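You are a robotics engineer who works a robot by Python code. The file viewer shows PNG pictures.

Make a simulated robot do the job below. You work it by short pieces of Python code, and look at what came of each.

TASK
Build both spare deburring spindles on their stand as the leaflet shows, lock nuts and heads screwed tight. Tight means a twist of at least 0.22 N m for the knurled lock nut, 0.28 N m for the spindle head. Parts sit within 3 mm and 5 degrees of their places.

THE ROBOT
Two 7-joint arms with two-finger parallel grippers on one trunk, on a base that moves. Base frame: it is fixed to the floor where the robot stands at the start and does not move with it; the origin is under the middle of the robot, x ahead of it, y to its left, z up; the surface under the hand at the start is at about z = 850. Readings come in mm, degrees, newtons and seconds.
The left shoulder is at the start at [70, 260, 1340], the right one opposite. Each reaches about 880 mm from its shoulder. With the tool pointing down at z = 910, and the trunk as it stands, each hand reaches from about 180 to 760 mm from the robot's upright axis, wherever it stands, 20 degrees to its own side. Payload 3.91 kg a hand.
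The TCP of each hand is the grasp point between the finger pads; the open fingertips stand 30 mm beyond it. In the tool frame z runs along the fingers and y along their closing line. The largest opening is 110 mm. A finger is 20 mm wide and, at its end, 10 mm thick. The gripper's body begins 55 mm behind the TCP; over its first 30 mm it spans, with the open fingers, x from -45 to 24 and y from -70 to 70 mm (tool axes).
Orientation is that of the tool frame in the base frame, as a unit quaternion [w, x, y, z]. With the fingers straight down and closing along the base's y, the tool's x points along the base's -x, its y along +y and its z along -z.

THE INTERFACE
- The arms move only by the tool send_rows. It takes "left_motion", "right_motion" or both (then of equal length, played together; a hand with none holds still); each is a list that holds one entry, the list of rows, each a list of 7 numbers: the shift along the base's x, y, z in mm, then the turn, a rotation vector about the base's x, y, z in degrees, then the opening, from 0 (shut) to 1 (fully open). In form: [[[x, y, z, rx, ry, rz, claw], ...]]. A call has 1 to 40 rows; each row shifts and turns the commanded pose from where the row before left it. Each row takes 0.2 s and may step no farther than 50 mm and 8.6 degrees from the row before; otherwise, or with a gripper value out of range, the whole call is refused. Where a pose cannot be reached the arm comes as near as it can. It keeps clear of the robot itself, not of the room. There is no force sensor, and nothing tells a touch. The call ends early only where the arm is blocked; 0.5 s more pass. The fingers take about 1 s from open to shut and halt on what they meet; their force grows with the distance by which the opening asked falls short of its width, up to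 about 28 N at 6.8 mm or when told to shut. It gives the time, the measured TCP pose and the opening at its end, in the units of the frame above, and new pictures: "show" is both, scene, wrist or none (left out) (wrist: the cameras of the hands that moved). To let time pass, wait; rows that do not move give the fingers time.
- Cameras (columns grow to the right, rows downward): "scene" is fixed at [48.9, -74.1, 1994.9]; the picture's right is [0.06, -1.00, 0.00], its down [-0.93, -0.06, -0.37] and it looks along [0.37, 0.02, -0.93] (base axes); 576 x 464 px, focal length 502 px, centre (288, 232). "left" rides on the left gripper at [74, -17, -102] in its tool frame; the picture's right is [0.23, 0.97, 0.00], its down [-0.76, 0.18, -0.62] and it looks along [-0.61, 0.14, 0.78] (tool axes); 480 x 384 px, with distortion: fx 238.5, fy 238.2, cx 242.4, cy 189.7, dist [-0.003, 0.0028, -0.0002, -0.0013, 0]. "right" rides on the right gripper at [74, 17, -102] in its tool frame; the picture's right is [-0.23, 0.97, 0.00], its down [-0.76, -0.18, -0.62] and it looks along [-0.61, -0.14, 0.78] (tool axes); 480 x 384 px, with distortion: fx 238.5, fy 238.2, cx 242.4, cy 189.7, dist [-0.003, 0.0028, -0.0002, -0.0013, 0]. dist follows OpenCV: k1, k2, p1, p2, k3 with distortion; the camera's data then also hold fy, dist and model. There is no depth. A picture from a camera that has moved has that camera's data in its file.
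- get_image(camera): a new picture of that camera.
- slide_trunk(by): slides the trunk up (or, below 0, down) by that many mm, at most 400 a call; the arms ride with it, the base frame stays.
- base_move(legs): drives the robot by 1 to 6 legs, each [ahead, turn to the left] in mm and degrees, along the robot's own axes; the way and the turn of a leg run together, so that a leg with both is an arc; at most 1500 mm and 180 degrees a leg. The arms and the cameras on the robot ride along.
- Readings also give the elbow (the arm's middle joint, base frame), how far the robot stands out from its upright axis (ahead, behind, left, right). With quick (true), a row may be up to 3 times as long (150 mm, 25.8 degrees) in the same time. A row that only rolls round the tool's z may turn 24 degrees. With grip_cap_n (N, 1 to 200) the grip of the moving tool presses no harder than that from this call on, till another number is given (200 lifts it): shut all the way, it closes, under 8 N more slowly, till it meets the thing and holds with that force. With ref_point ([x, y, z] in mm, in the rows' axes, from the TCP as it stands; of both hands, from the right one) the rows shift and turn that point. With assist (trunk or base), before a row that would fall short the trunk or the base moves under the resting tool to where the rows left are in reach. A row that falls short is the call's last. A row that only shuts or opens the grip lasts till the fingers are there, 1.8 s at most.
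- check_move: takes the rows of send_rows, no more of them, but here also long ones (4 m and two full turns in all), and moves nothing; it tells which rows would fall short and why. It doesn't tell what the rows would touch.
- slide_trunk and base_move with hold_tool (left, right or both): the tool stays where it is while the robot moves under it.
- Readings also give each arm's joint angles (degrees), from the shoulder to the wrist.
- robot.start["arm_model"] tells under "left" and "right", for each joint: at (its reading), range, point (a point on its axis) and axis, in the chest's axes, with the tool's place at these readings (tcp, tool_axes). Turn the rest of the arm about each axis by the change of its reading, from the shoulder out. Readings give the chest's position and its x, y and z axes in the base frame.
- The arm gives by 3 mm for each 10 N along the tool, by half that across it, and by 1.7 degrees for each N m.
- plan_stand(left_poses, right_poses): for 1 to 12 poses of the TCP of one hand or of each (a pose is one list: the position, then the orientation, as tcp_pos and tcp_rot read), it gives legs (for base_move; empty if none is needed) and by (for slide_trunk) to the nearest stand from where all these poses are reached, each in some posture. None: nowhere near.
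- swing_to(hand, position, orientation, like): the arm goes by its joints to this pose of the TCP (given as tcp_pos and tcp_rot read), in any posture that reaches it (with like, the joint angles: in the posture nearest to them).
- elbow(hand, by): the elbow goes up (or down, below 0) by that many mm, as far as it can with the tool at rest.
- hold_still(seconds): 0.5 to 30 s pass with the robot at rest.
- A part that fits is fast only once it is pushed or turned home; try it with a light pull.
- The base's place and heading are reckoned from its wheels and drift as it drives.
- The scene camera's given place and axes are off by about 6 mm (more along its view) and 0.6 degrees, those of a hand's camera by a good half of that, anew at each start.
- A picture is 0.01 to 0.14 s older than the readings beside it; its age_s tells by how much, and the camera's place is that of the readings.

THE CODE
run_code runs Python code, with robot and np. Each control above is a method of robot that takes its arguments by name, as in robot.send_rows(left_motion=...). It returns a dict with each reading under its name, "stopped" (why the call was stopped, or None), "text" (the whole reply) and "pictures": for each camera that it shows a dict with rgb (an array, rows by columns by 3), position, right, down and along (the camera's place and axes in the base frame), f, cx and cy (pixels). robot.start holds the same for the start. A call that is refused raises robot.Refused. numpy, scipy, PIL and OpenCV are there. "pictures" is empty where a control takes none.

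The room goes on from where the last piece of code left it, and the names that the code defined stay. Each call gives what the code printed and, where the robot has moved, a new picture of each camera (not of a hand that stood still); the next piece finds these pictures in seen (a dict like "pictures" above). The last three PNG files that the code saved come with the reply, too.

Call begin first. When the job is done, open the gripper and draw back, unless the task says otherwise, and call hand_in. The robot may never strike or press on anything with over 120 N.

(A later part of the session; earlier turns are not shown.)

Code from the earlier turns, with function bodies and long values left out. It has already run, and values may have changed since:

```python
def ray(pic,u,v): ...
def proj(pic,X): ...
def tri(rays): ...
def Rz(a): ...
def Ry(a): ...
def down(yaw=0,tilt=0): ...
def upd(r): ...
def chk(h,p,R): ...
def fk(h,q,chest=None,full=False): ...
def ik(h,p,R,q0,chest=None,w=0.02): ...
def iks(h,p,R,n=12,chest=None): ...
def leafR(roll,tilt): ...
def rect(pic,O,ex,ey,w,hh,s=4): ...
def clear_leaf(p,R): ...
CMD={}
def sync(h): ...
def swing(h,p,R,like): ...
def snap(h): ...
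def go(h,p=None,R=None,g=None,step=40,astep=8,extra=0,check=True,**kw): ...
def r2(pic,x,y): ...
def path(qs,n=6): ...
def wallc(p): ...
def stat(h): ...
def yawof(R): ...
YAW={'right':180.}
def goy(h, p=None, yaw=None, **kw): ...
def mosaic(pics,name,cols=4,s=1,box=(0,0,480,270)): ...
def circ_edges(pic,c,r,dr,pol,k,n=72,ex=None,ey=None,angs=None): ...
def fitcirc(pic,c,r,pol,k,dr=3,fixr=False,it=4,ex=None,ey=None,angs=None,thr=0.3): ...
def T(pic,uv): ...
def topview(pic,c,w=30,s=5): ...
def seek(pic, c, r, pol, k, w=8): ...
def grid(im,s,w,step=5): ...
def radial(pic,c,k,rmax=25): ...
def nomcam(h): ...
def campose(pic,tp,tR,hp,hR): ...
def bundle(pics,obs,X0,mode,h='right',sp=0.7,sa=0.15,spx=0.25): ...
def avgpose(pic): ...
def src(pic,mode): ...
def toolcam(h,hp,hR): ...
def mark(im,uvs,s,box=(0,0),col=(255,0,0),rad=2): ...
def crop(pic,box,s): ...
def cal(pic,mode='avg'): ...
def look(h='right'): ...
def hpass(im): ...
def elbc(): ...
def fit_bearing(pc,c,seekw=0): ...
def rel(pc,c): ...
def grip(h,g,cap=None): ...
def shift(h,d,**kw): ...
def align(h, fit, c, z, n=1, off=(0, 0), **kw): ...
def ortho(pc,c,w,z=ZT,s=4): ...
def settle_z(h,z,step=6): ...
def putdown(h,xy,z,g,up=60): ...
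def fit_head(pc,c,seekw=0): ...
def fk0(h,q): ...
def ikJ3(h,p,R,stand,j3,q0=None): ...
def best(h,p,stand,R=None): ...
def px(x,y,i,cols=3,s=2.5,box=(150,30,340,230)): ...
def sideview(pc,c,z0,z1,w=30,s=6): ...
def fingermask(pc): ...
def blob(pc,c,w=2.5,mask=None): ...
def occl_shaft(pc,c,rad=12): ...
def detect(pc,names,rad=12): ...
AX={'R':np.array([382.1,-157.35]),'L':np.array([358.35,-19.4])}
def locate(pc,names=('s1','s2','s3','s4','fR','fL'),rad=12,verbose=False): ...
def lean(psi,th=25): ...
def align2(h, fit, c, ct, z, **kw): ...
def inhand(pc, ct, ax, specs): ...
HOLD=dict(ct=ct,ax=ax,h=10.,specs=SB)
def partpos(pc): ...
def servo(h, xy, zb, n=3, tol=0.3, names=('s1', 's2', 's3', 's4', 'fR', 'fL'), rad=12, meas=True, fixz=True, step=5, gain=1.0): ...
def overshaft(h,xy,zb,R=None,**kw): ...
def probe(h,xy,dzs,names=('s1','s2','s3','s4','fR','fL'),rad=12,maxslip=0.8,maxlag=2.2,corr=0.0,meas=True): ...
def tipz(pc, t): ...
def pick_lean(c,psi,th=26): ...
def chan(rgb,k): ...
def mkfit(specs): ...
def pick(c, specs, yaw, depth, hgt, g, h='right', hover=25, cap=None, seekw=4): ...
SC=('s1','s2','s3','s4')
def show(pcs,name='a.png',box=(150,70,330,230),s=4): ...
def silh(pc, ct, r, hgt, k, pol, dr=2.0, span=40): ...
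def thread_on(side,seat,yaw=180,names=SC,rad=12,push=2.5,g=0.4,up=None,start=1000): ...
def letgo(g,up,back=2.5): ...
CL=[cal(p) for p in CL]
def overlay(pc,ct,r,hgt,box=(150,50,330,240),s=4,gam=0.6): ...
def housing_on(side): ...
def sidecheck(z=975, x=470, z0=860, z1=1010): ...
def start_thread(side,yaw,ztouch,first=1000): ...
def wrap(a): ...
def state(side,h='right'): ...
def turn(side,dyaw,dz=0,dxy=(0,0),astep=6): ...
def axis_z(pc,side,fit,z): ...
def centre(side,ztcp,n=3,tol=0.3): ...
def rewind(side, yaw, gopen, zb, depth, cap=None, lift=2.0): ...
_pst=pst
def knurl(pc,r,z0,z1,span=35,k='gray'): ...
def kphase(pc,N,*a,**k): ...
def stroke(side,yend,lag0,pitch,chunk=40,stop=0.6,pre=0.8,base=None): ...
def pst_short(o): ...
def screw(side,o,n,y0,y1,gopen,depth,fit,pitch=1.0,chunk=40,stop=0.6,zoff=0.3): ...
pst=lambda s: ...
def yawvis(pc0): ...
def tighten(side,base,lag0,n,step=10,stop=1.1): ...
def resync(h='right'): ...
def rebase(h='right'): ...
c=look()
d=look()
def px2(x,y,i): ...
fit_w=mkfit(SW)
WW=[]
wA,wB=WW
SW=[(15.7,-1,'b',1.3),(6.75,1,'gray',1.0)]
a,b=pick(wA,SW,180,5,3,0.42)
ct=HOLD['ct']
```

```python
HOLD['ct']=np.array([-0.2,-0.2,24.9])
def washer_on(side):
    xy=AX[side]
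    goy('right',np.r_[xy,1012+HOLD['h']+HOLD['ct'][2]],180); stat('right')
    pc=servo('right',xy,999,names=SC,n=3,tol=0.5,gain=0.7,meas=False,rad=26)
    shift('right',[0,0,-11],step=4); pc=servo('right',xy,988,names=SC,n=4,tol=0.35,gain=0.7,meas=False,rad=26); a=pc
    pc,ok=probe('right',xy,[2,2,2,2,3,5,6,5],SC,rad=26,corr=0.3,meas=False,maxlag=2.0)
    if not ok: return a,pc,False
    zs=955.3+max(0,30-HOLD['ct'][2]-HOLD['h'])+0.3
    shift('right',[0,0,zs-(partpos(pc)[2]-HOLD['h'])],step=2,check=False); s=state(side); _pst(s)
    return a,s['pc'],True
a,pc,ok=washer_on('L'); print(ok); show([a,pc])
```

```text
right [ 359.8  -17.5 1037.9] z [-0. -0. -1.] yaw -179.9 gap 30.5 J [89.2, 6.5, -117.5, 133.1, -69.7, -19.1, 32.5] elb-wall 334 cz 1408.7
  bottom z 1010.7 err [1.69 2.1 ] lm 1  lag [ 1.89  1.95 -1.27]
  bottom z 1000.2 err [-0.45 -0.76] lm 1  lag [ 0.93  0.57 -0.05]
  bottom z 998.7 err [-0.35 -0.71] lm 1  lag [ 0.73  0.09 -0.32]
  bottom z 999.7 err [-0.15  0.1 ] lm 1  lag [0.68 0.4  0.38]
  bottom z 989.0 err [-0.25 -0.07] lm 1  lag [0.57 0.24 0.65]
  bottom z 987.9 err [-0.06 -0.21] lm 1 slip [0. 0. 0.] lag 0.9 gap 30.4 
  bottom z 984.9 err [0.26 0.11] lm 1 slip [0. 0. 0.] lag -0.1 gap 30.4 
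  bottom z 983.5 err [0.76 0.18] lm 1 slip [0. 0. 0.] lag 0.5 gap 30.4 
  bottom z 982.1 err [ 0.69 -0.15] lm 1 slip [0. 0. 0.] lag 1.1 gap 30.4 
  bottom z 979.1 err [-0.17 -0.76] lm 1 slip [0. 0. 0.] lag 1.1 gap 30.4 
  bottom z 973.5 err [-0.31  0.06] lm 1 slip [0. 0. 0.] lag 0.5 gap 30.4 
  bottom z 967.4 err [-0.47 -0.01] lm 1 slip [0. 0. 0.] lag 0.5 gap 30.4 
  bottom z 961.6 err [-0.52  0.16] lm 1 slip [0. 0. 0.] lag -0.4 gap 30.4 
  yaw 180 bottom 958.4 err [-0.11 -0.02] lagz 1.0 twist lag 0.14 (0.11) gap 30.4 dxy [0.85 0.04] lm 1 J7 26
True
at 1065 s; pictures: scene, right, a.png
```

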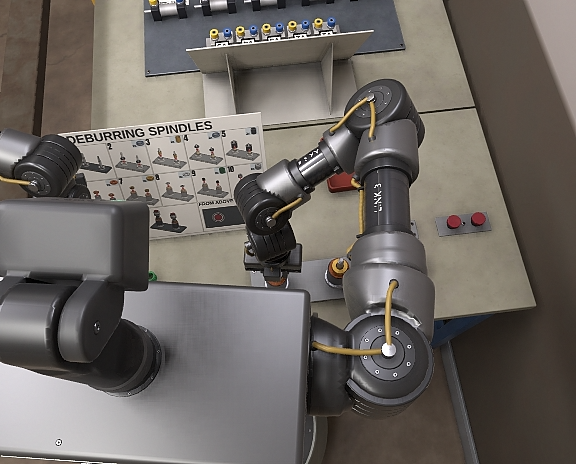

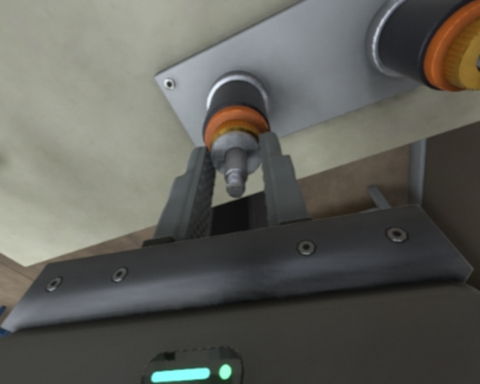

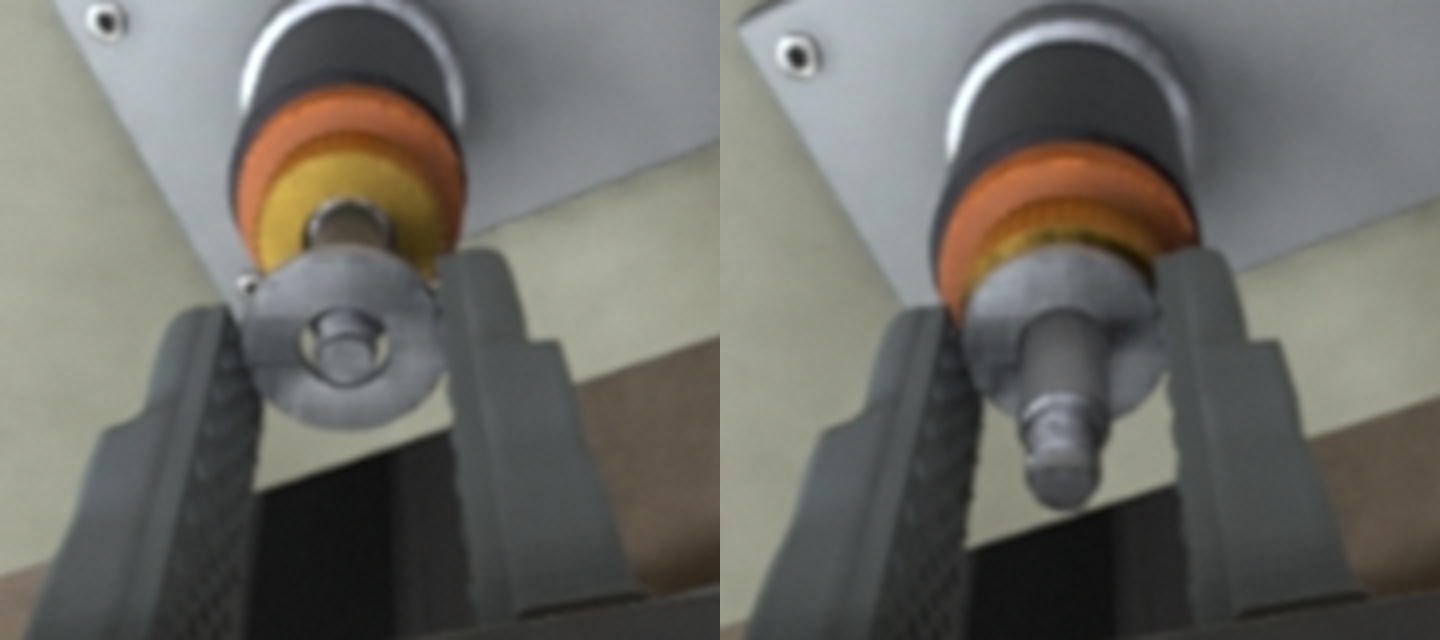

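```python
bL=letgo(0.42,1050,back=0)
goy('right',[500,-300,1050],180); 
a,b=pick(wB,SW,180,5,3,0.42); ct=HOLD['ct']
c2=inhand(b,ct,HOLD['ax'],[(15.7,0,'blue',1.3)]); print(c2)
ov=overlay(b,ct,15.7,3,box=(150,70,330,230),gam=1)
HOLD['ct']=np.array([(ct[0]+c2[0][0])/2,-0.2,ct[2]])
goy('right',[500,-300,1050])
a,pc,ok=washer_on('R'); print(ok)
if ok: b=letgo(0.42,1050,back=0)
mosaic([crop(bL,(150,70,330,230),4),ov,crop(pc,(150,70,330,230),4),crop(b,(150,70,330,230),4)],'a.png',2)
```

```text
right [ 509.1 -317.2  923.6] z [ 0. -0. -1.] yaw -179.9 gap 46.3 J [78.2, 47.7, -122.4, 90.4, -48.8, -8.2, -49.0] elb-wall 112 cz 1420.2
  part [ 509.12 -316.52  871.  ] shift [ -0.1    0.69 -18.56] [15.62  1.    6.76  1.  ]
  part [ 509.45 -315.01  871.  ] shift [-1.25  0.2  -8.96] [15.69  0.86  6.86  1.  ]
  part [ 510.   -316.15  871.  ] shift [-0.04 -0.01 -2.23] [15.68  0.99  6.89  1.  ]
gap 30.2 TCP [ 510.34 -315.94  896.34] ct [-0.67 -0.48 25.34] ax [ 0.  0. -1.] [15.7   0.76  6.86  0.94]
lifted [-0.43 -0.53 25.34] [15.5   0.82  7.34  0.96] 30.2
(array([-0.61, -0.38, 25.34]), array([15.68,  0.75]))
right [ 383.  -158.  1040.8] z [ 0. -0. -1.] yaw -179.9 gap 30.2 J [87.0, 36.2, -116.8, 136.4, -71.3, -22.2, 6.3] elb-wall 163 cz 1415.8
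  bottom z 1013.5 err [1.11 0.18] lm 3  lag [ 1.54 -0.02  1.53]
  bottom z 998.5 err [-0.42 -0.91] lm 3  lag [ 0.82 -0.94  1.  ]
  bottom z 998.6 err [-0.51 -0.34] lm 3  lag [ 0.41 -1.03  0.57]
  bottom z 999.3 err [0.73 0.19] lm 3  lag [ 1.31 -0.72  0.88]
  bottom z 988.7 err [ 0.2  -0.04] lm 3  lag [ 0.74 -0.97  1.24]
  bottom z 986.0 err [0.44 0.08] lm 3 slip [0. 0. 0.] lag -0.6 gap 30.2 
  bottom z 984.8 err [0.57 0.16] lm 3 slip [0. 0. 0.] lag 0.2 gap 30.2 
  bottom z 982.6 err [0.71 0.14] lm 3 slip [0. 0. 0.] lag -0.1 gap 30.2 
  bottom z 981.1 err [-0.4   0.29] lm 3 slip [0. 0. 0.] lag 0.5 gap 30.2 
  bottom z 977.5 err [-0.16  0.31] lm 3 slip [0. 0. 0.] lag -0.1 gap 30.2 
  bottom z 972.8 err [0.02 0.01] lm 3 slip [0. 0. 0.] lag 0.2 gap 30.2 
  bottom z 966.5 err [0.03 0.15] lm 3 slip [0. 0. 0.] lag -0.2 gap 30.2 
  bottom z 960.8 err [-0.24  0.13] lm 3 slip [0. 0. 0.] lag -0.8 gap 30.2 
  yaw 180 bottom 957.1 err [-0.09 -0.02] lagz 0.3 twist lag 0.15 (0.11) gap 30.2 dxy [ 0.91 -0.63] lm 3 J7 -2
True
at 1090 s; pictures: scene, right, a.png
```

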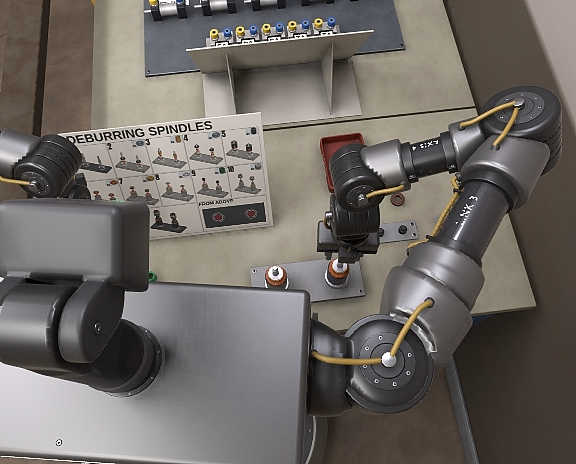

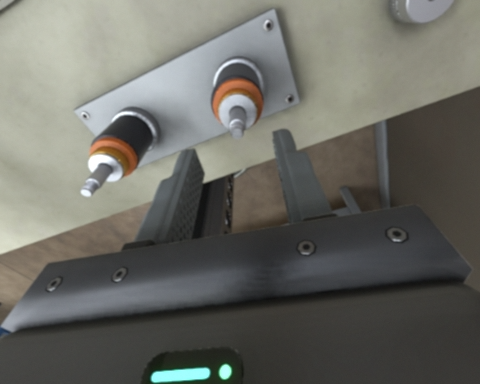

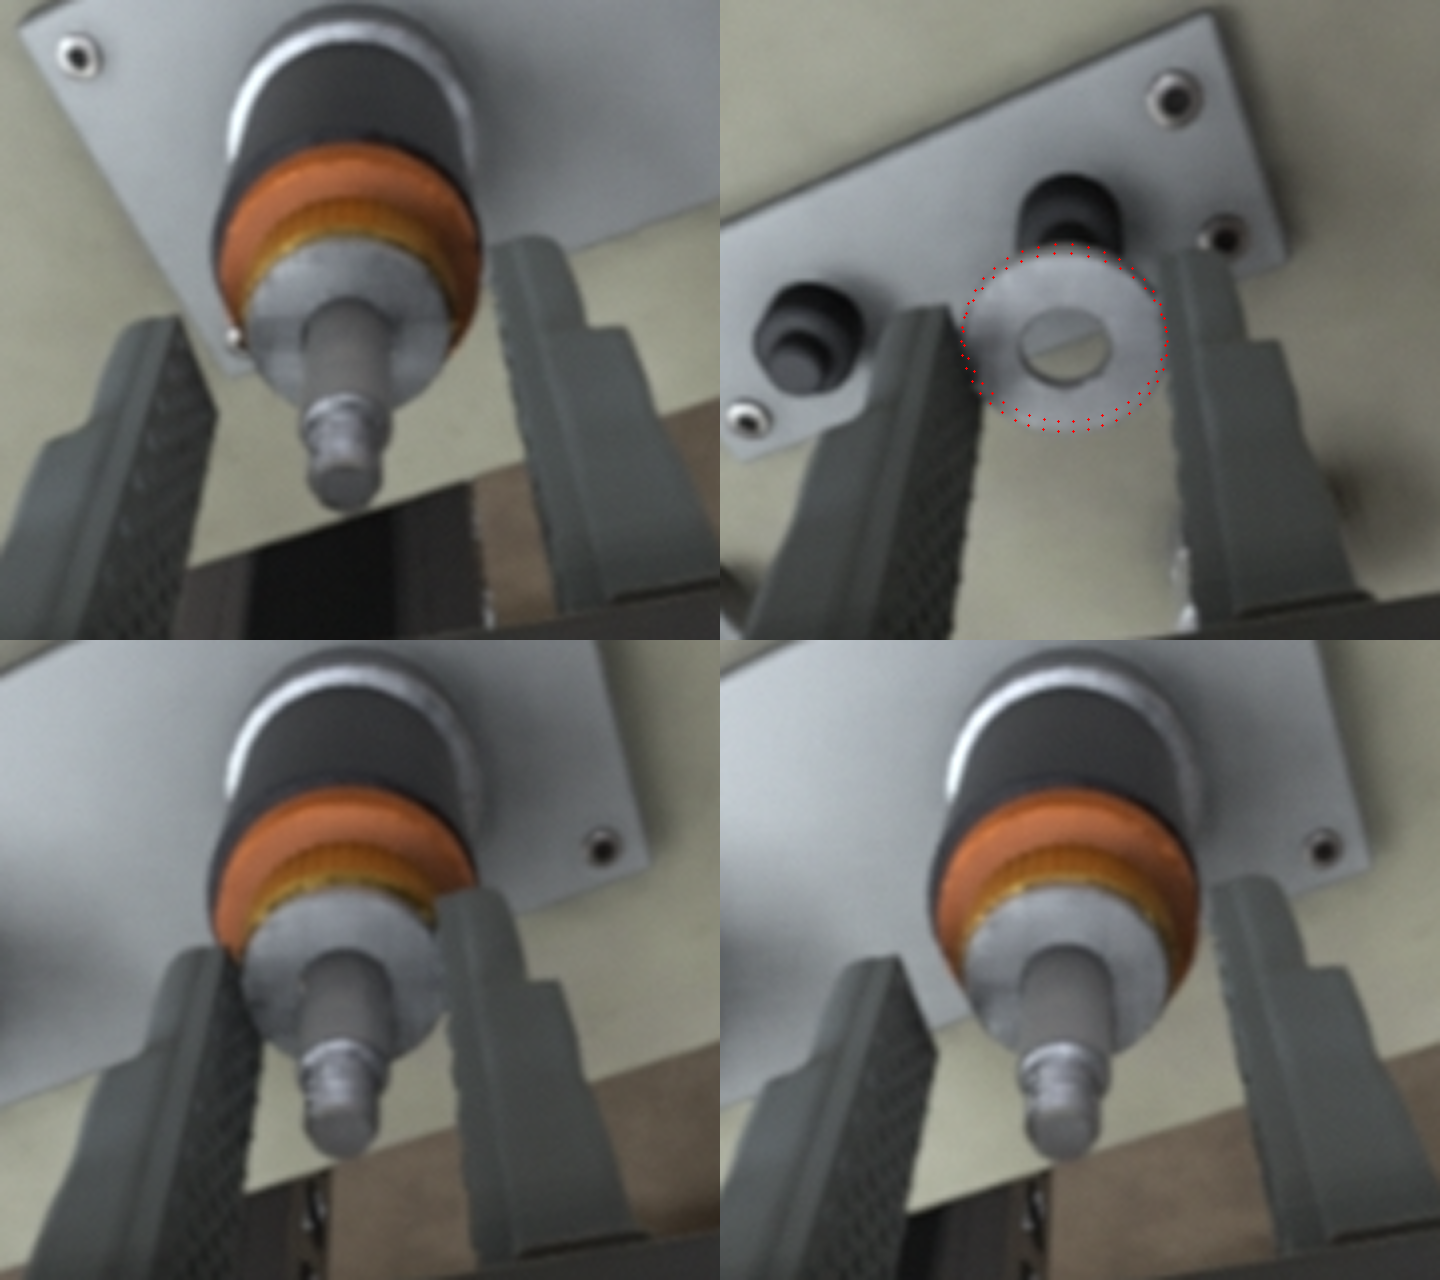

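```python
SG=[(7.6,1,'g',1.5),(10.8,-1,'g',1.5)]; fit_g=mkfit(SG)
goy('right',[450,-200,1060],180)
goy('left',[375,300,950],180,g=0.4); a=look('left'); goy('left',[375,300,945],100); b=look('left'); goy('left',[375,300,945],250); c=look('left'); goy('left',[375,300,950],180)
GS=[]
for h0 in (np.array([362,272,876.]),np.array([400,368,876.])):
    qs=[q for q in (a,b,c,CL[1],CL[3],CL[5]) if (lambda uv:15<uv[0]<465 and 20<uv[1]<200 and not fingermask(q)[int(uv[1]),int(uv[0])])(proj(q,h0)[0])]
    for it in range(2):
        res=[fit_g(q,h0,6 if it==0 else 2) for q in qs]; h0,e=tri([ray(q,*proj(q,r[0])[0]) for q,r in zip(qs,res)])
    print(h0,np.array(e),[r[1] for r in res]); GS.append(h0)
mosaic([grid(topview(q,GS[0],20,11),11,20) for q in (a,b,c)]+[sideview(CL[3],GS[0],845,885,20,11),sideview(CL[5],GS[1],845,885,20,11),grid(topview(CL[1],GS[1],20,11),11,20)],'a.png',3)
```

```text
[362.55 277.65 874.11] [0.13 0.54 0.32 0.91 0.32 0.56] [array([ 8.21,  0.85, 10.7 ,  0.71]), array([ 8.09,  1.  , 10.51,  0.76]), array([ 8.43,  0.99, 10.92,  0.76]), array([ 8.32,  0.93, 10.74,  0.93]), array([ 8.35,  1.  , 10.93,  0.88]), array([ 8.11,  0.99, 10.59,  0.82])]
[399.18 374.42 874.74] [0.26 0.8  0.18 0.83] [array([ 8.04,  0.83, 10.41,  0.72]), array([ 8.07,  0.99, 10.56,  0.83]), array([ 8.14,  0.9 , 10.78,  0.99]), array([ 8.44,  0.93, 10.43,  0.53])]
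at 1101 s; pictures: scene, right, left, a.png
```

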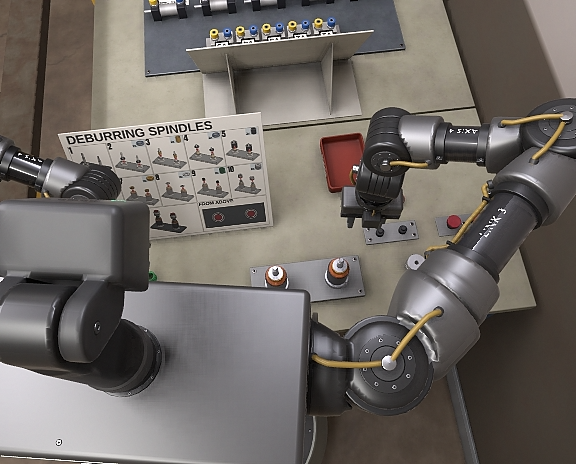

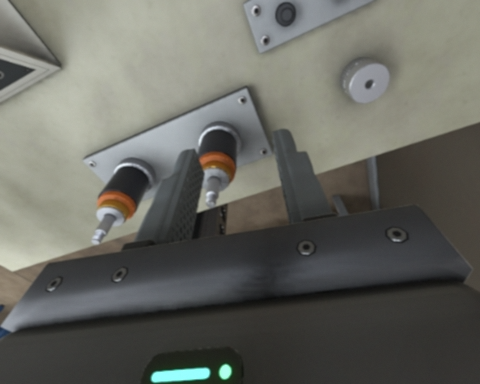

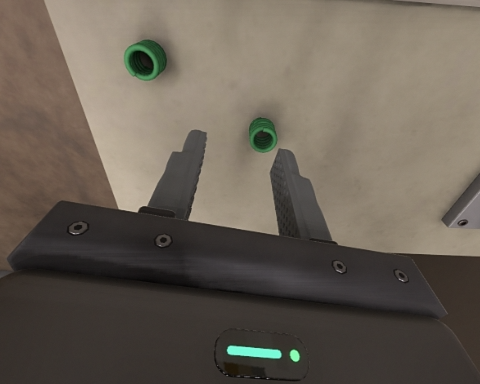

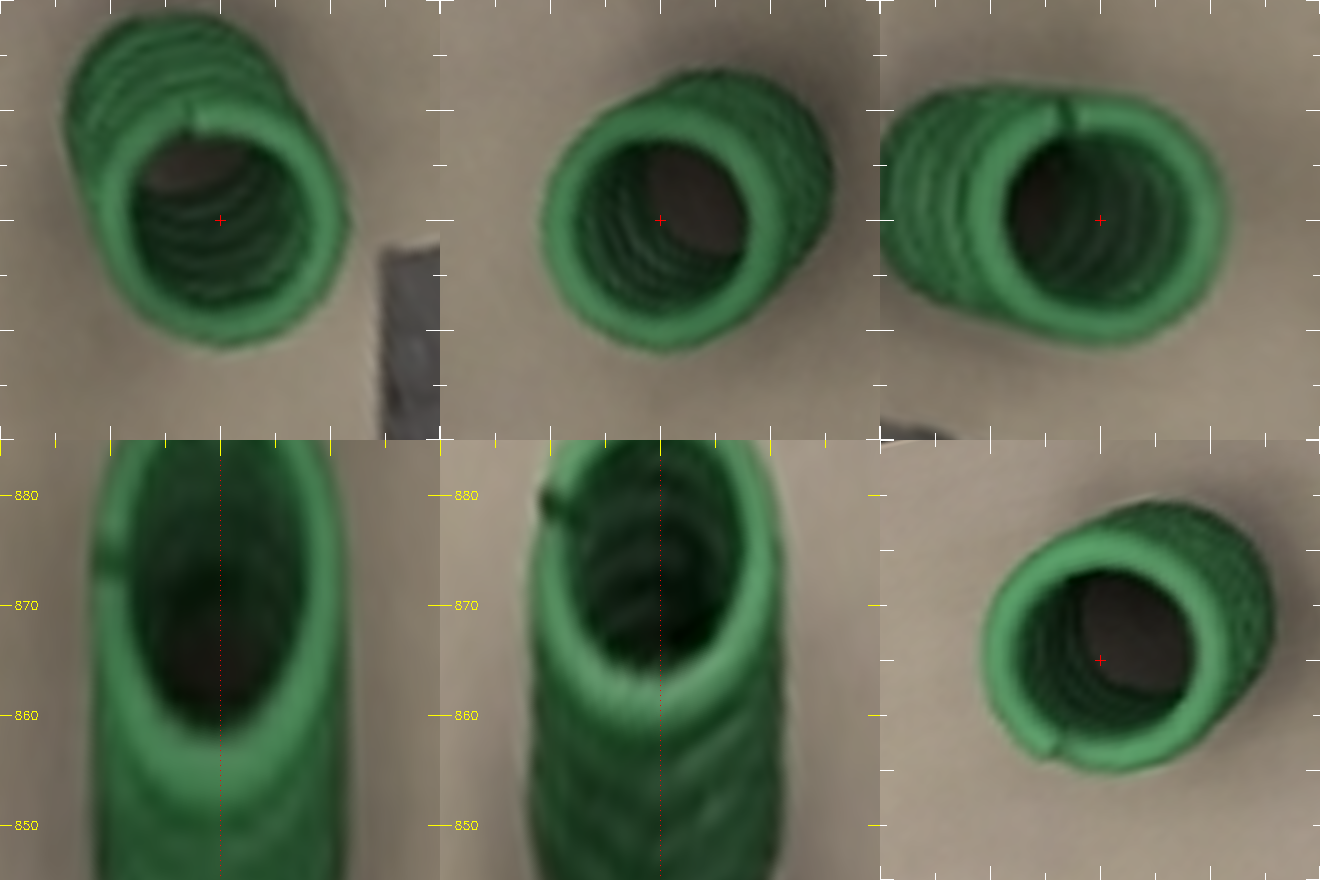

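```python
import inspect
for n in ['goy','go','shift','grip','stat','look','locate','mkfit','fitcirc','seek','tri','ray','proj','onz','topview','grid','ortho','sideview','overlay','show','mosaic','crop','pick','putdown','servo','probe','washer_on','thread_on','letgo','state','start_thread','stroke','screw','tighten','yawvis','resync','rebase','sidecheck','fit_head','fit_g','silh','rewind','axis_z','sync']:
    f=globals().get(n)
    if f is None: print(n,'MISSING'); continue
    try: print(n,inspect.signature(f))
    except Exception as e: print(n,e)
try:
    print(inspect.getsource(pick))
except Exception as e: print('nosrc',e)
print(SC,SG,GS,AX,HOLD)
stat('left');stat('right')
from PIL import Image
for c in ['scene','left','right']:
    r=robot.get_image(camera=c)
    Image.fromarray(r['pictures'][c]['rgb']).save(f'/tmp/{c}.png')
```

```text
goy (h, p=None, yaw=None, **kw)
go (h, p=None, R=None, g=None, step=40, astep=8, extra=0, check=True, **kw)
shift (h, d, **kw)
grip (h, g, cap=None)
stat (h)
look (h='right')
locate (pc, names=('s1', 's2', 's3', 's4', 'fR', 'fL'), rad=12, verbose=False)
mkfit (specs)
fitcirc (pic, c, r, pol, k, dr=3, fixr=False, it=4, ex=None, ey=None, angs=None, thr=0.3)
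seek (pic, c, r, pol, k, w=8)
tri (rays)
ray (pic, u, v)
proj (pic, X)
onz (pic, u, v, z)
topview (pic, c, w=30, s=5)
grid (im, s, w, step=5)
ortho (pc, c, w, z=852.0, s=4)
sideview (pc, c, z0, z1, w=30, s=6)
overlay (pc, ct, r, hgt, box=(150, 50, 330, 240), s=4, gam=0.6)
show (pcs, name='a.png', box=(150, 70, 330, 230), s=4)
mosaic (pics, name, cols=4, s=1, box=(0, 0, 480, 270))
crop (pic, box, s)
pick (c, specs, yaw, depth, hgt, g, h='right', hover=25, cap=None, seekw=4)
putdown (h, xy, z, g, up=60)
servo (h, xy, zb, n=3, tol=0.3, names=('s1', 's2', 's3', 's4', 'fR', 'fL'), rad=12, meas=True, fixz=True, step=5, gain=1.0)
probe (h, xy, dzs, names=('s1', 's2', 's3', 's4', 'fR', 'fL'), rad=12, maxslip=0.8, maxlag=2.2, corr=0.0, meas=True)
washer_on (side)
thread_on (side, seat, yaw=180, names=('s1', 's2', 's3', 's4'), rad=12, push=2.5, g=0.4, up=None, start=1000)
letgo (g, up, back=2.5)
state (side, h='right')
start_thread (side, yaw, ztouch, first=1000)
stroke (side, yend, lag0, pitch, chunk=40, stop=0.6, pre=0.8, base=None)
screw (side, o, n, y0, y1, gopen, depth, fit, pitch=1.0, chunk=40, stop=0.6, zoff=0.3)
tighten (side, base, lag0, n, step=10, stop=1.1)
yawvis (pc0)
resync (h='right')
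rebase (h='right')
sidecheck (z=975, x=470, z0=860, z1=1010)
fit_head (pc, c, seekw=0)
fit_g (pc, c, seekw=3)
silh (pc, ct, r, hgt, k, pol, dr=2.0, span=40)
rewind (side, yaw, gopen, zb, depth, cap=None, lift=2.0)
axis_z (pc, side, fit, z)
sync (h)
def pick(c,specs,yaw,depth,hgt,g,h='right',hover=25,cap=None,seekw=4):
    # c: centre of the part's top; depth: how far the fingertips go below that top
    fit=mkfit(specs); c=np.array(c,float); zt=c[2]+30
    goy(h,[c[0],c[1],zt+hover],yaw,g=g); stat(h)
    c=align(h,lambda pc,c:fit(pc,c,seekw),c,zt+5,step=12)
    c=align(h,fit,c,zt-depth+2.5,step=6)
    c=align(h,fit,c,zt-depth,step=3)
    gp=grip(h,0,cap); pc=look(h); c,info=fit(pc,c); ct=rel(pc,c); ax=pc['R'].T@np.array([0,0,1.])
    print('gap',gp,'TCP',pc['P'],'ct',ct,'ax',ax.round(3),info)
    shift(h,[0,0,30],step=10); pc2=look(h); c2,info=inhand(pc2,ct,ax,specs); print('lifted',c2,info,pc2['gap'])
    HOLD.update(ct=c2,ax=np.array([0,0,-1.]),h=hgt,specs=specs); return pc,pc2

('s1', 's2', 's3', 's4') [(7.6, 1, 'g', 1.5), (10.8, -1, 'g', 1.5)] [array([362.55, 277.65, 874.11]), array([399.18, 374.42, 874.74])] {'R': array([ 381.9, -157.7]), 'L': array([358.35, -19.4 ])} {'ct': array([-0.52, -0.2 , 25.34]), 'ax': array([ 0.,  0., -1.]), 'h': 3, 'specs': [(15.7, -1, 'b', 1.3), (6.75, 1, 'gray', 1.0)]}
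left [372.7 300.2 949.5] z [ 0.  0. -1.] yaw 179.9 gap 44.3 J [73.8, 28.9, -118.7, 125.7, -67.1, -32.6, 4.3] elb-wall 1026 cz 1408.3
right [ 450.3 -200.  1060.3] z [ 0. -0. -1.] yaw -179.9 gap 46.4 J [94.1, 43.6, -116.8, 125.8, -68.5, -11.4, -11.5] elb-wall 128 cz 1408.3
at 1101 s; pictures: scene.png, left.png, right.png
```

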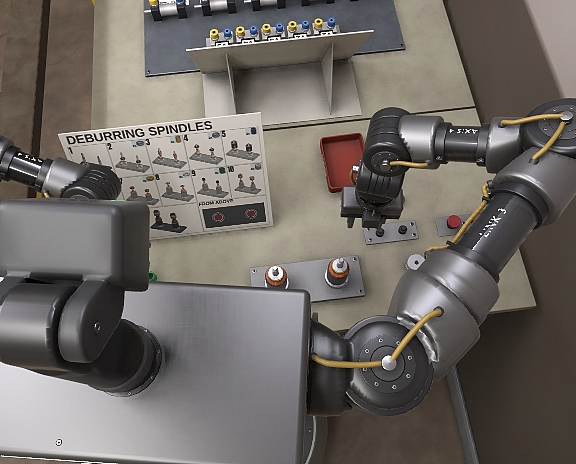

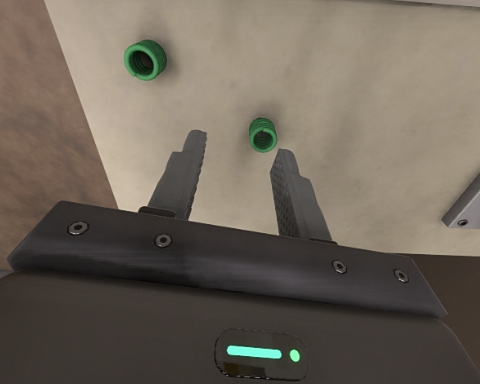

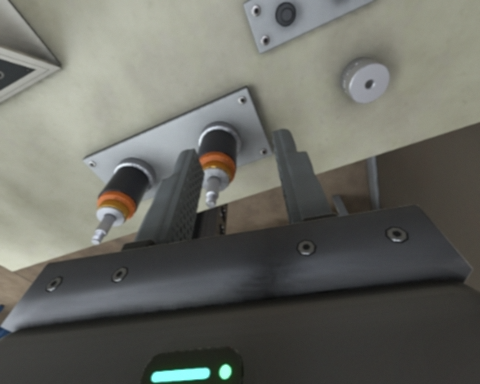

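```python
a,b=pick(GS[0],SG,180,12,23.5,0.38,h='left')
show([a,b])
```

```text
left [359.4 277.3 930.7] z [ 0. -0. -1.] yaw -179.7 gap 42.4 J [70.4, 24.5, -119.1, 123.2, -67.2, -35.0, 7.2] elb-wall 1000 cz 1409.5
  part [362.3  277.06 874.11] shift [  2.68   0.23 -21.47] [ 8.23  0.92 10.72  0.75]
  part [362.2  277.07 874.11] shift [ -0.4   -0.17 -13.84] [ 8.22  0.88 10.66  0.71]
  part [362.38 276.94 874.11] shift [-0.77  0.05 -3.49] [ 8.22  0.86 10.57  0.6 ]
gap 22.2 TCP [361.87 276.76 891.79] ct [-0.08  0.14 17.68] ax [ 0.  0. -1.] [ 8.26  0.89 11.29  0.5 ]
lifted [ 0.15  0.06 17.68] [ 8.33  0.78 11.32  0.46] 22.1
at 1106 s; pictures: scene, left, a.png
```

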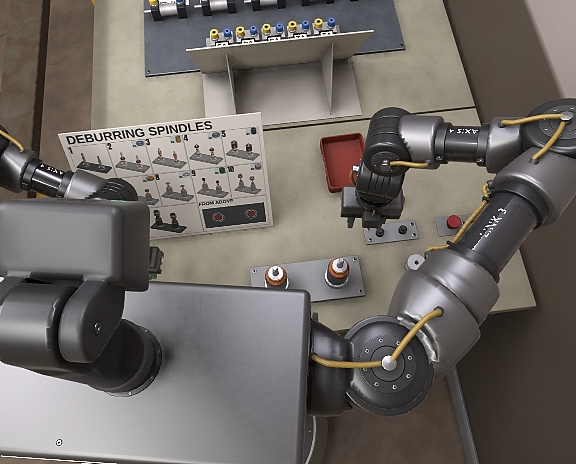

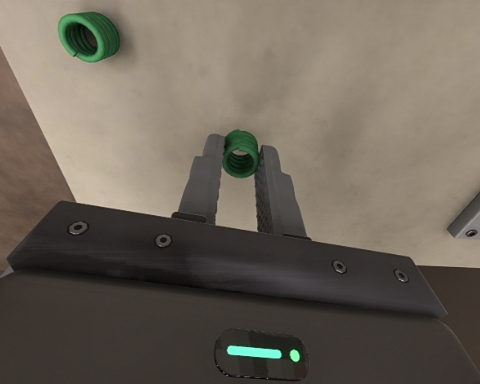

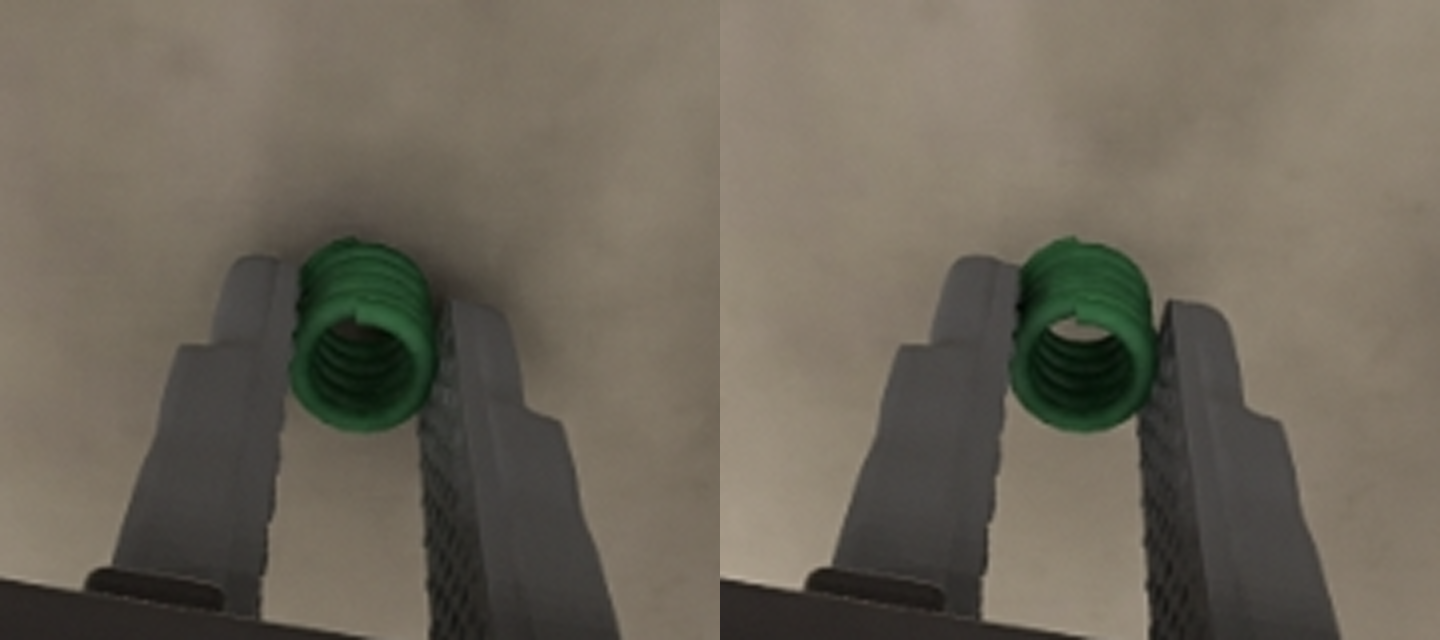

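```python
zp=a['P'][2]; goy('left',[425,98,950]); pcd=putdown('left',[425,98],zp+0.2,0.38,up=80); pc=look('left'); goy('left',[390,340,1030])
c,info=fit_g(pcd,np.array([425,98,874.4]),4); print(c,info); c2,info=fit_g(pc,c,3); print(c2,info)
show([pcd,pc])
```

```text
!! off by [-2.6 -4.4  0.4] [-0.11  0.11  0.11]
  down at [423.08  96.37 891.07]
[423.87  96.44 874.4 ] [ 8.22  0.88 10.53  0.61]
[423.89  97.16 874.4 ] [ 8.28  0.92 10.69  0.93]
at 1115 s; pictures: scene, left, a.png
```

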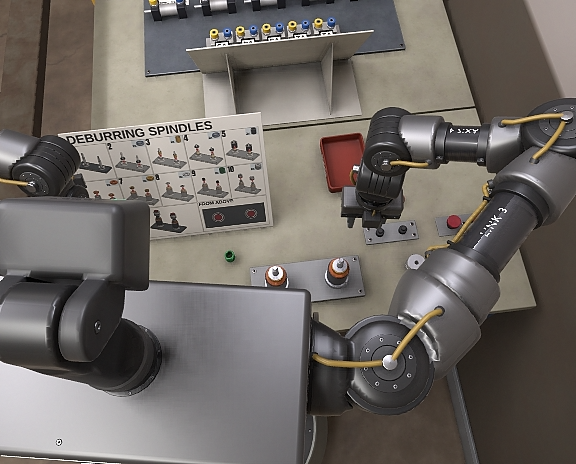

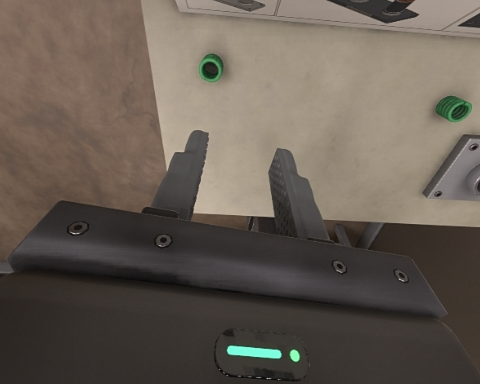

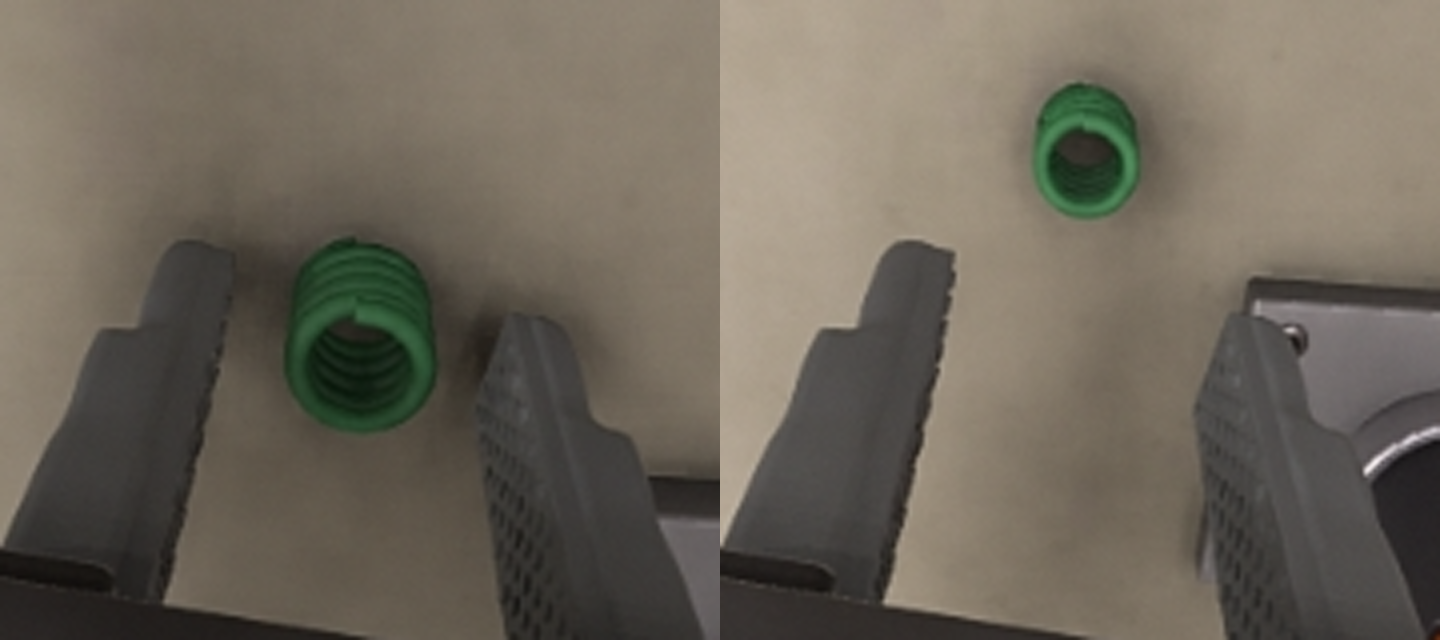

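```python
goy('right',[424,97,1060],180,g=0.38)
a,b=pick(np.array([423.9,96.8,874.4]),SG,180,12,23.5,0.38)
print(silh(b,HOLD['ct'],11.2,23.5,'g',-1))
mosaic([overlay(a,HOLD['ct'],11.2,23.5),overlay(b,HOLD['ct'],11.2,23.5)],'a.png',2)
```

```text
right [425.6  96.2 929.7] z [-0. -0. -1.] yaw -179.9 gap 41.3 J [74.8, -6.9, -121.8, 91.3, -60.5, -15.8, 7.4] elb-wall 424 cz 1426.2
  part [424.01  96.95 874.4 ] shift [ -1.21   0.92 -20.49] [ 7.88  1.   10.58  0.53]
  part [424.04  97.2  874.4 ] shift [ -0.01  -0.8  -14.34] [ 7.93  0.9  10.61  0.5 ]
  part [423.52  97.   874.4 ] shift [-0.08  0.42 -1.76] [ 7.9   0.92 10.68  0.5 ]
gap 21.8 TCP [422.31  97.46 892.96] ct [ 0.32 -0.53 18.56] ax [ 0.  0. -1.] [ 8.08  0.72 11.52  0.31]
lifted [ 1.07 -0.24 18.56] [ 8.21  0.69 10.05  0.4 ] 22.0
(np.float64(nan), array([0.57,  nan]))
at 1123 s; pictures: scene, right, a.png
```

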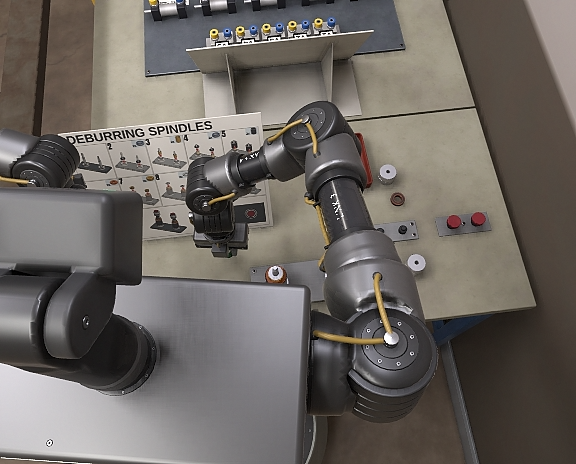

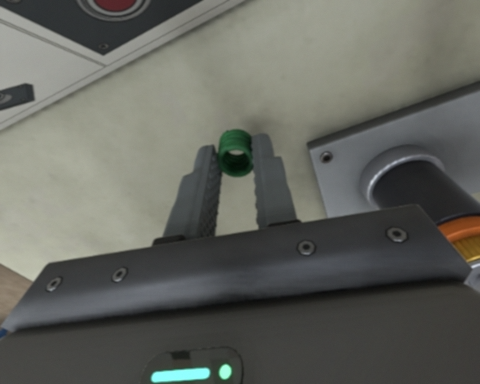

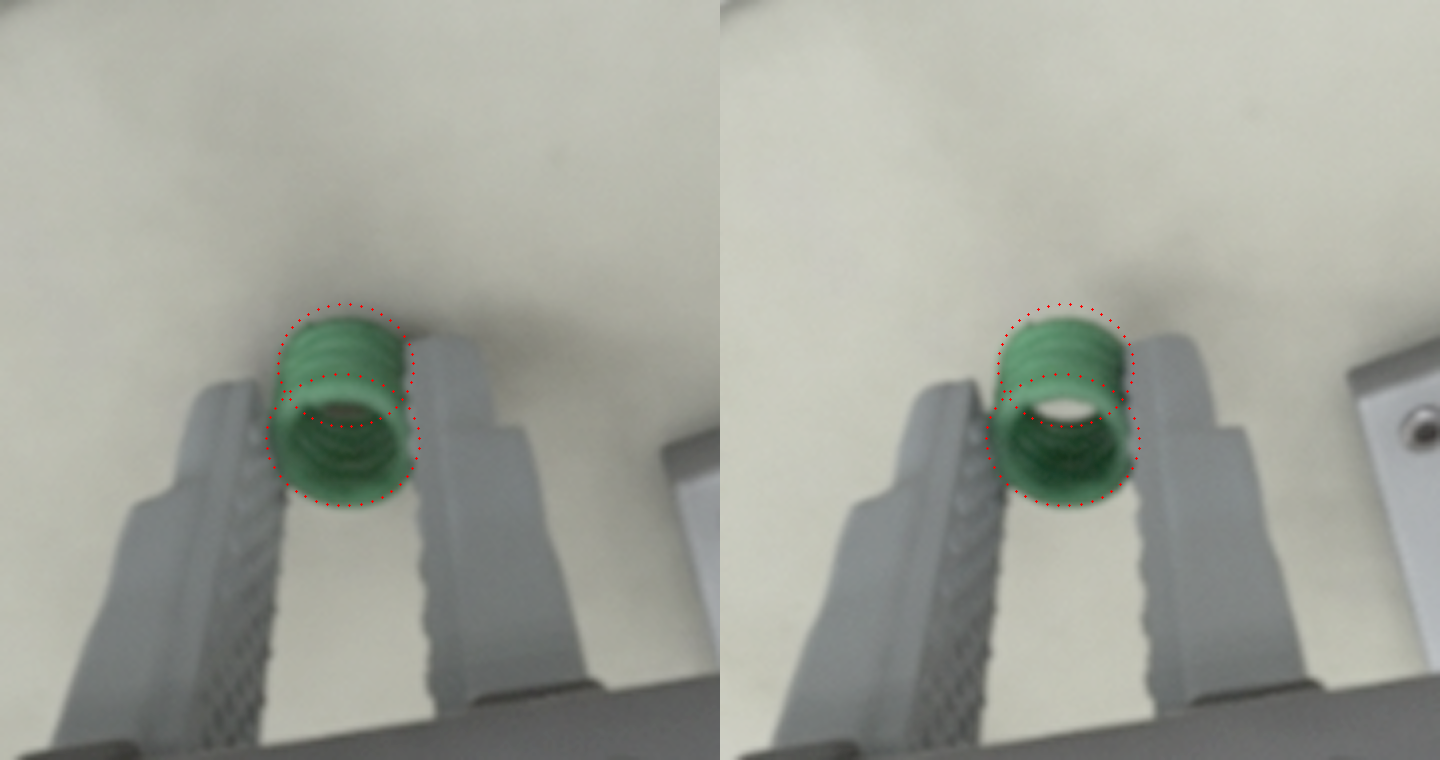

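```python
ims=[]
for cx in (0.0,-0.4):
    ims.append(overlay(b,np.array([cx,-0.2,18.56]),11.2,23.5,box=(190,110,290,200),s=7))
mosaic(ims,'a.png',2)
print(inhand(b,np.array([0,-0.2,18.56]),HOLD['ax'],[(8.1,1,'g',1.0)]))
print(silh(b,np.array([0,-0.2,18.56]),11.2,23.5,'g',-1,dr=2.5))
```

```text
(array([ 0.75, -0.36, 18.56]), array([8.11, 0.85]))
(np.float64(-0.36363136472005786), array([1.3 , 2.03]))
at 1123 s; pictures: a.png
```

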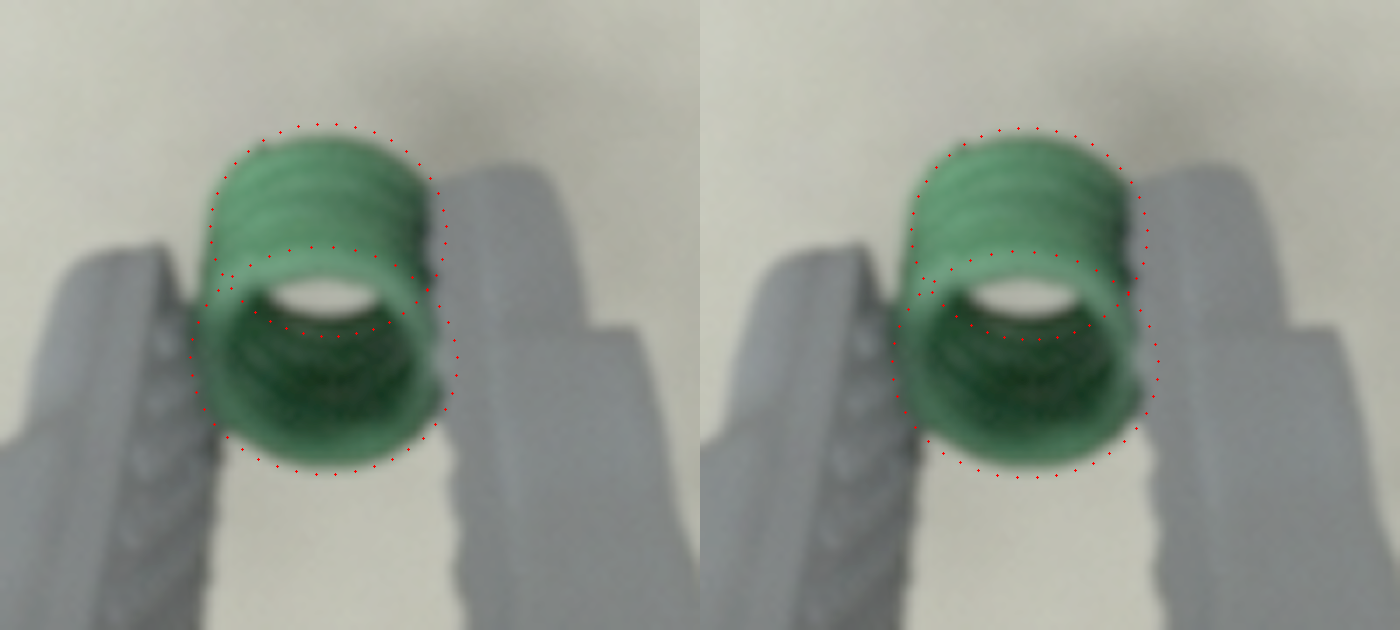

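```python
HOLD['ct']=np.array([0,-0.2,18.56])
def spring_on(side):
    xy=AX[side]
    goy('right',np.r_[CMD['right'][0][:2],1056],180)
    goy('right',np.r_[xy,1056],180); stat('right')
    pc=servo('right',xy,1000,names=SC,n=3,tol=0.5,gain=0.7,meas=False,rad=26); a0=pc
    shift('right',[0,0,-12],step=4); pc=servo('right',xy,988,names=SC,n=3,tol=0.4,gain=0.7,meas=False,rad=26); a=pc
    pc,ok=probe('right',xy,[3,3,3,5,6,6],SC,rad=26,corr=0.3,meas=False,maxlag=2.0)
    if not ok: return a,pc,False
    pc,ok=probe('right',xy,[1.5]*5,SC,rad=26,corr=0.0,meas=False,maxlag=1.3)
    return a,pc,not ok
a,b,ok=spring_on('R'); print(ok); show([a,b])
```

```text
right [ 385.3 -157.8 1055.3] z [ 0. -0. -1.] yaw -179.9 gap 22.0 J [91.9, 35.5, -119.3, 138.4, -69.2, -19.7, 7.9] elb-wall 165 cz 1411.1
  bottom z 1013.9 err [3.31 0.08] lm 3  lag [ 3.29 -0.11 -0.06]
  bottom z 1000.5 err [ 0.2 -0.8] lm 3  lag [ 2.49 -0.94  0.48]
  bottom z 1000.2 err [-0.41  0.31] lm 3  lag [ 2.01 -0.39  0.63]
  bottom z 1000.1 err [-0.52  0.74] lm 3  lag [1.61 0.27 0.74]
  bottom z 988.0 err [0.01 0.4 ] lm 3  lag [ 2.16 -0.07  0.66]
  bottom z 985.2 err [0.41 0.24] lm 3 slip [0. 0. 0.] lag 0.1 gap 22.0 
  bottom z 981.9 err [0.51 0.3 ] lm 3 slip [0. 0. 0.] lag -0.2 gap 22.0 
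  bottom z 979.7 err [-0.28  0.29] lm 3 slip [0. 0. 0.] lag 0.6 gap 22.0 
  bottom z 974.4 err [-1.17  0.04] lm 3 slip [0. 0. 0.] lag 0.3 gap 22.0 
  bottom z 967.7 err [-0.35  0.03] lm 3 slip [0. 0. 0.] lag -0.4 gap 22.0 
  bottom z 961.5 err [-0.19  0.07] lm 3 slip [0. 0. 0.] lag -0.6 gap 22.0 
  bottom z 960.4 err [0.06 0.05] lm 3 slip [0. 0. 0.] lag 0.3 gap 22.0 
  bottom z 959.4 err [-0.75  0.15] lm 3 slip [0. 0. 0.] lag 0.8 gap 22.0 
  bottom z 959.1 err [-0.63  0.11] lm 3 slip [0. 0. 0.] lag 2.0 gap 22.0 
  -> contact
True
at 1135 s; pictures: scene, right, a.png
```

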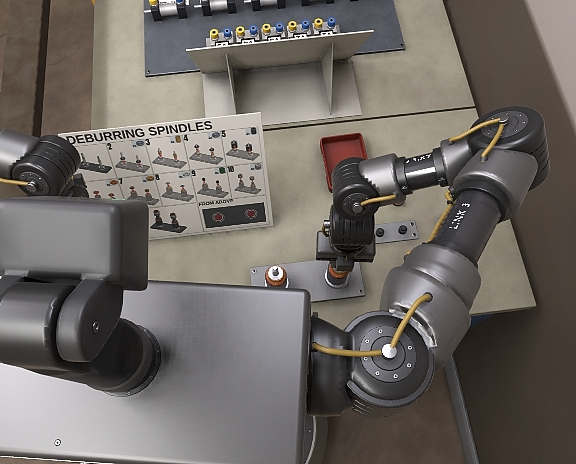

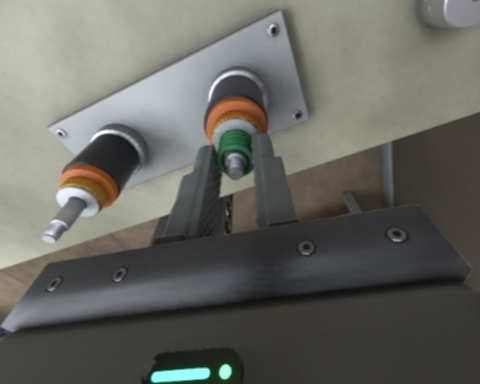

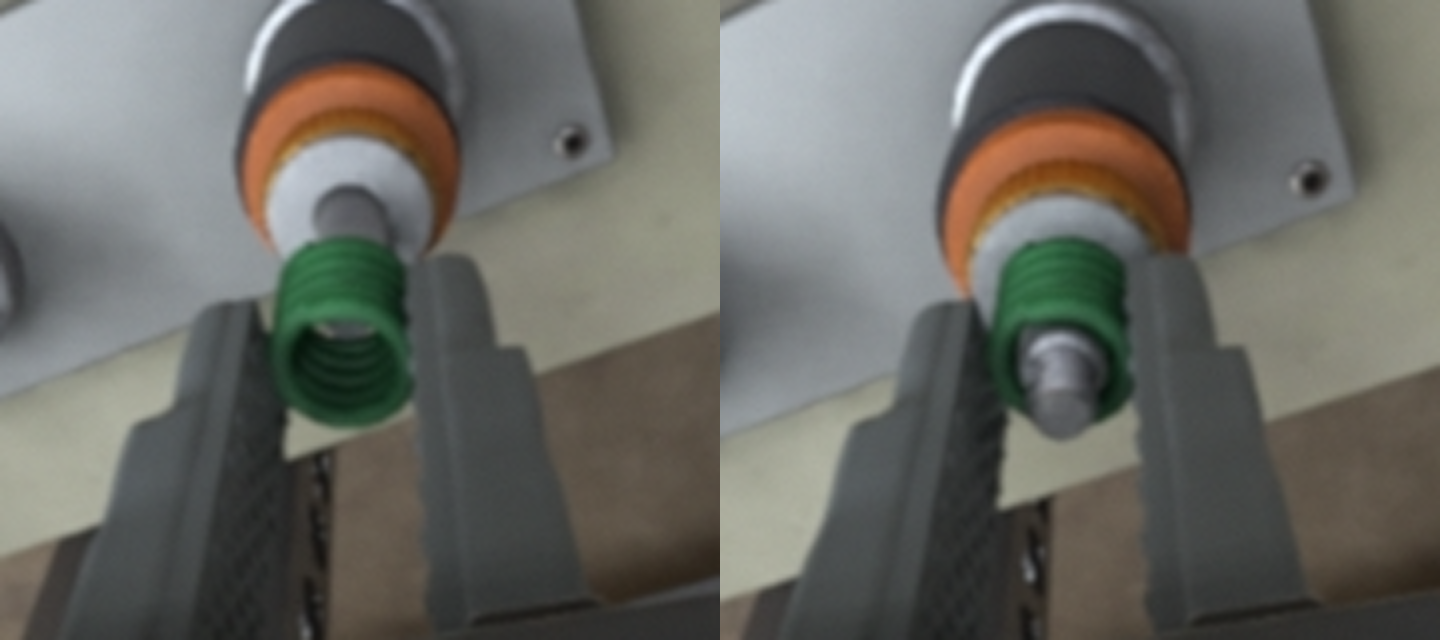

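```python
b=letgo(0.38,1060,back=1.8); c=look(); goy('right',[450,-200,1060],180)
show([b,c],'b.png')
goy('left',[395,372,960],180,g=0.38)
a,b=pick(GS[1],SG,180,12,23.5,0.38,h='left')
show([a,b])
```

```text
left [398.1 375.1 930.4] z [ 0.  0. -1.] yaw -179.9 gap 42.0 J [71.8, 42.7, -118.3, 118.5, -58.6, -30.3, -18.4] elb-wall 1112 cz 1412.7
  part [399.81 375.33 874.74] shift [  1.62   0.81 -19.98] [ 7.88  0.94 10.4   0.85]
  part [400.6  375.33 874.74] shift [  0.64  -0.08 -15.48] [ 7.94  0.83 10.46  0.76]
  part [400.45 374.84 874.74] shift [ 0.84 -0.22 -2.26] [ 7.93  0.74 10.44  0.72]
gap 22.4 TCP [399.35 374.02 892.  ] ct [ 0.75  0.02 17.26] ax [ 0.  0. -1.] [ 7.81  0.78 10.18  0.57]
lifted [ 1.3  -0.03 17.26] [ 7.77  0.81 10.28  0.56] 22.4
at 1144 s; pictures: scene, right, left, b.png, a.png
```

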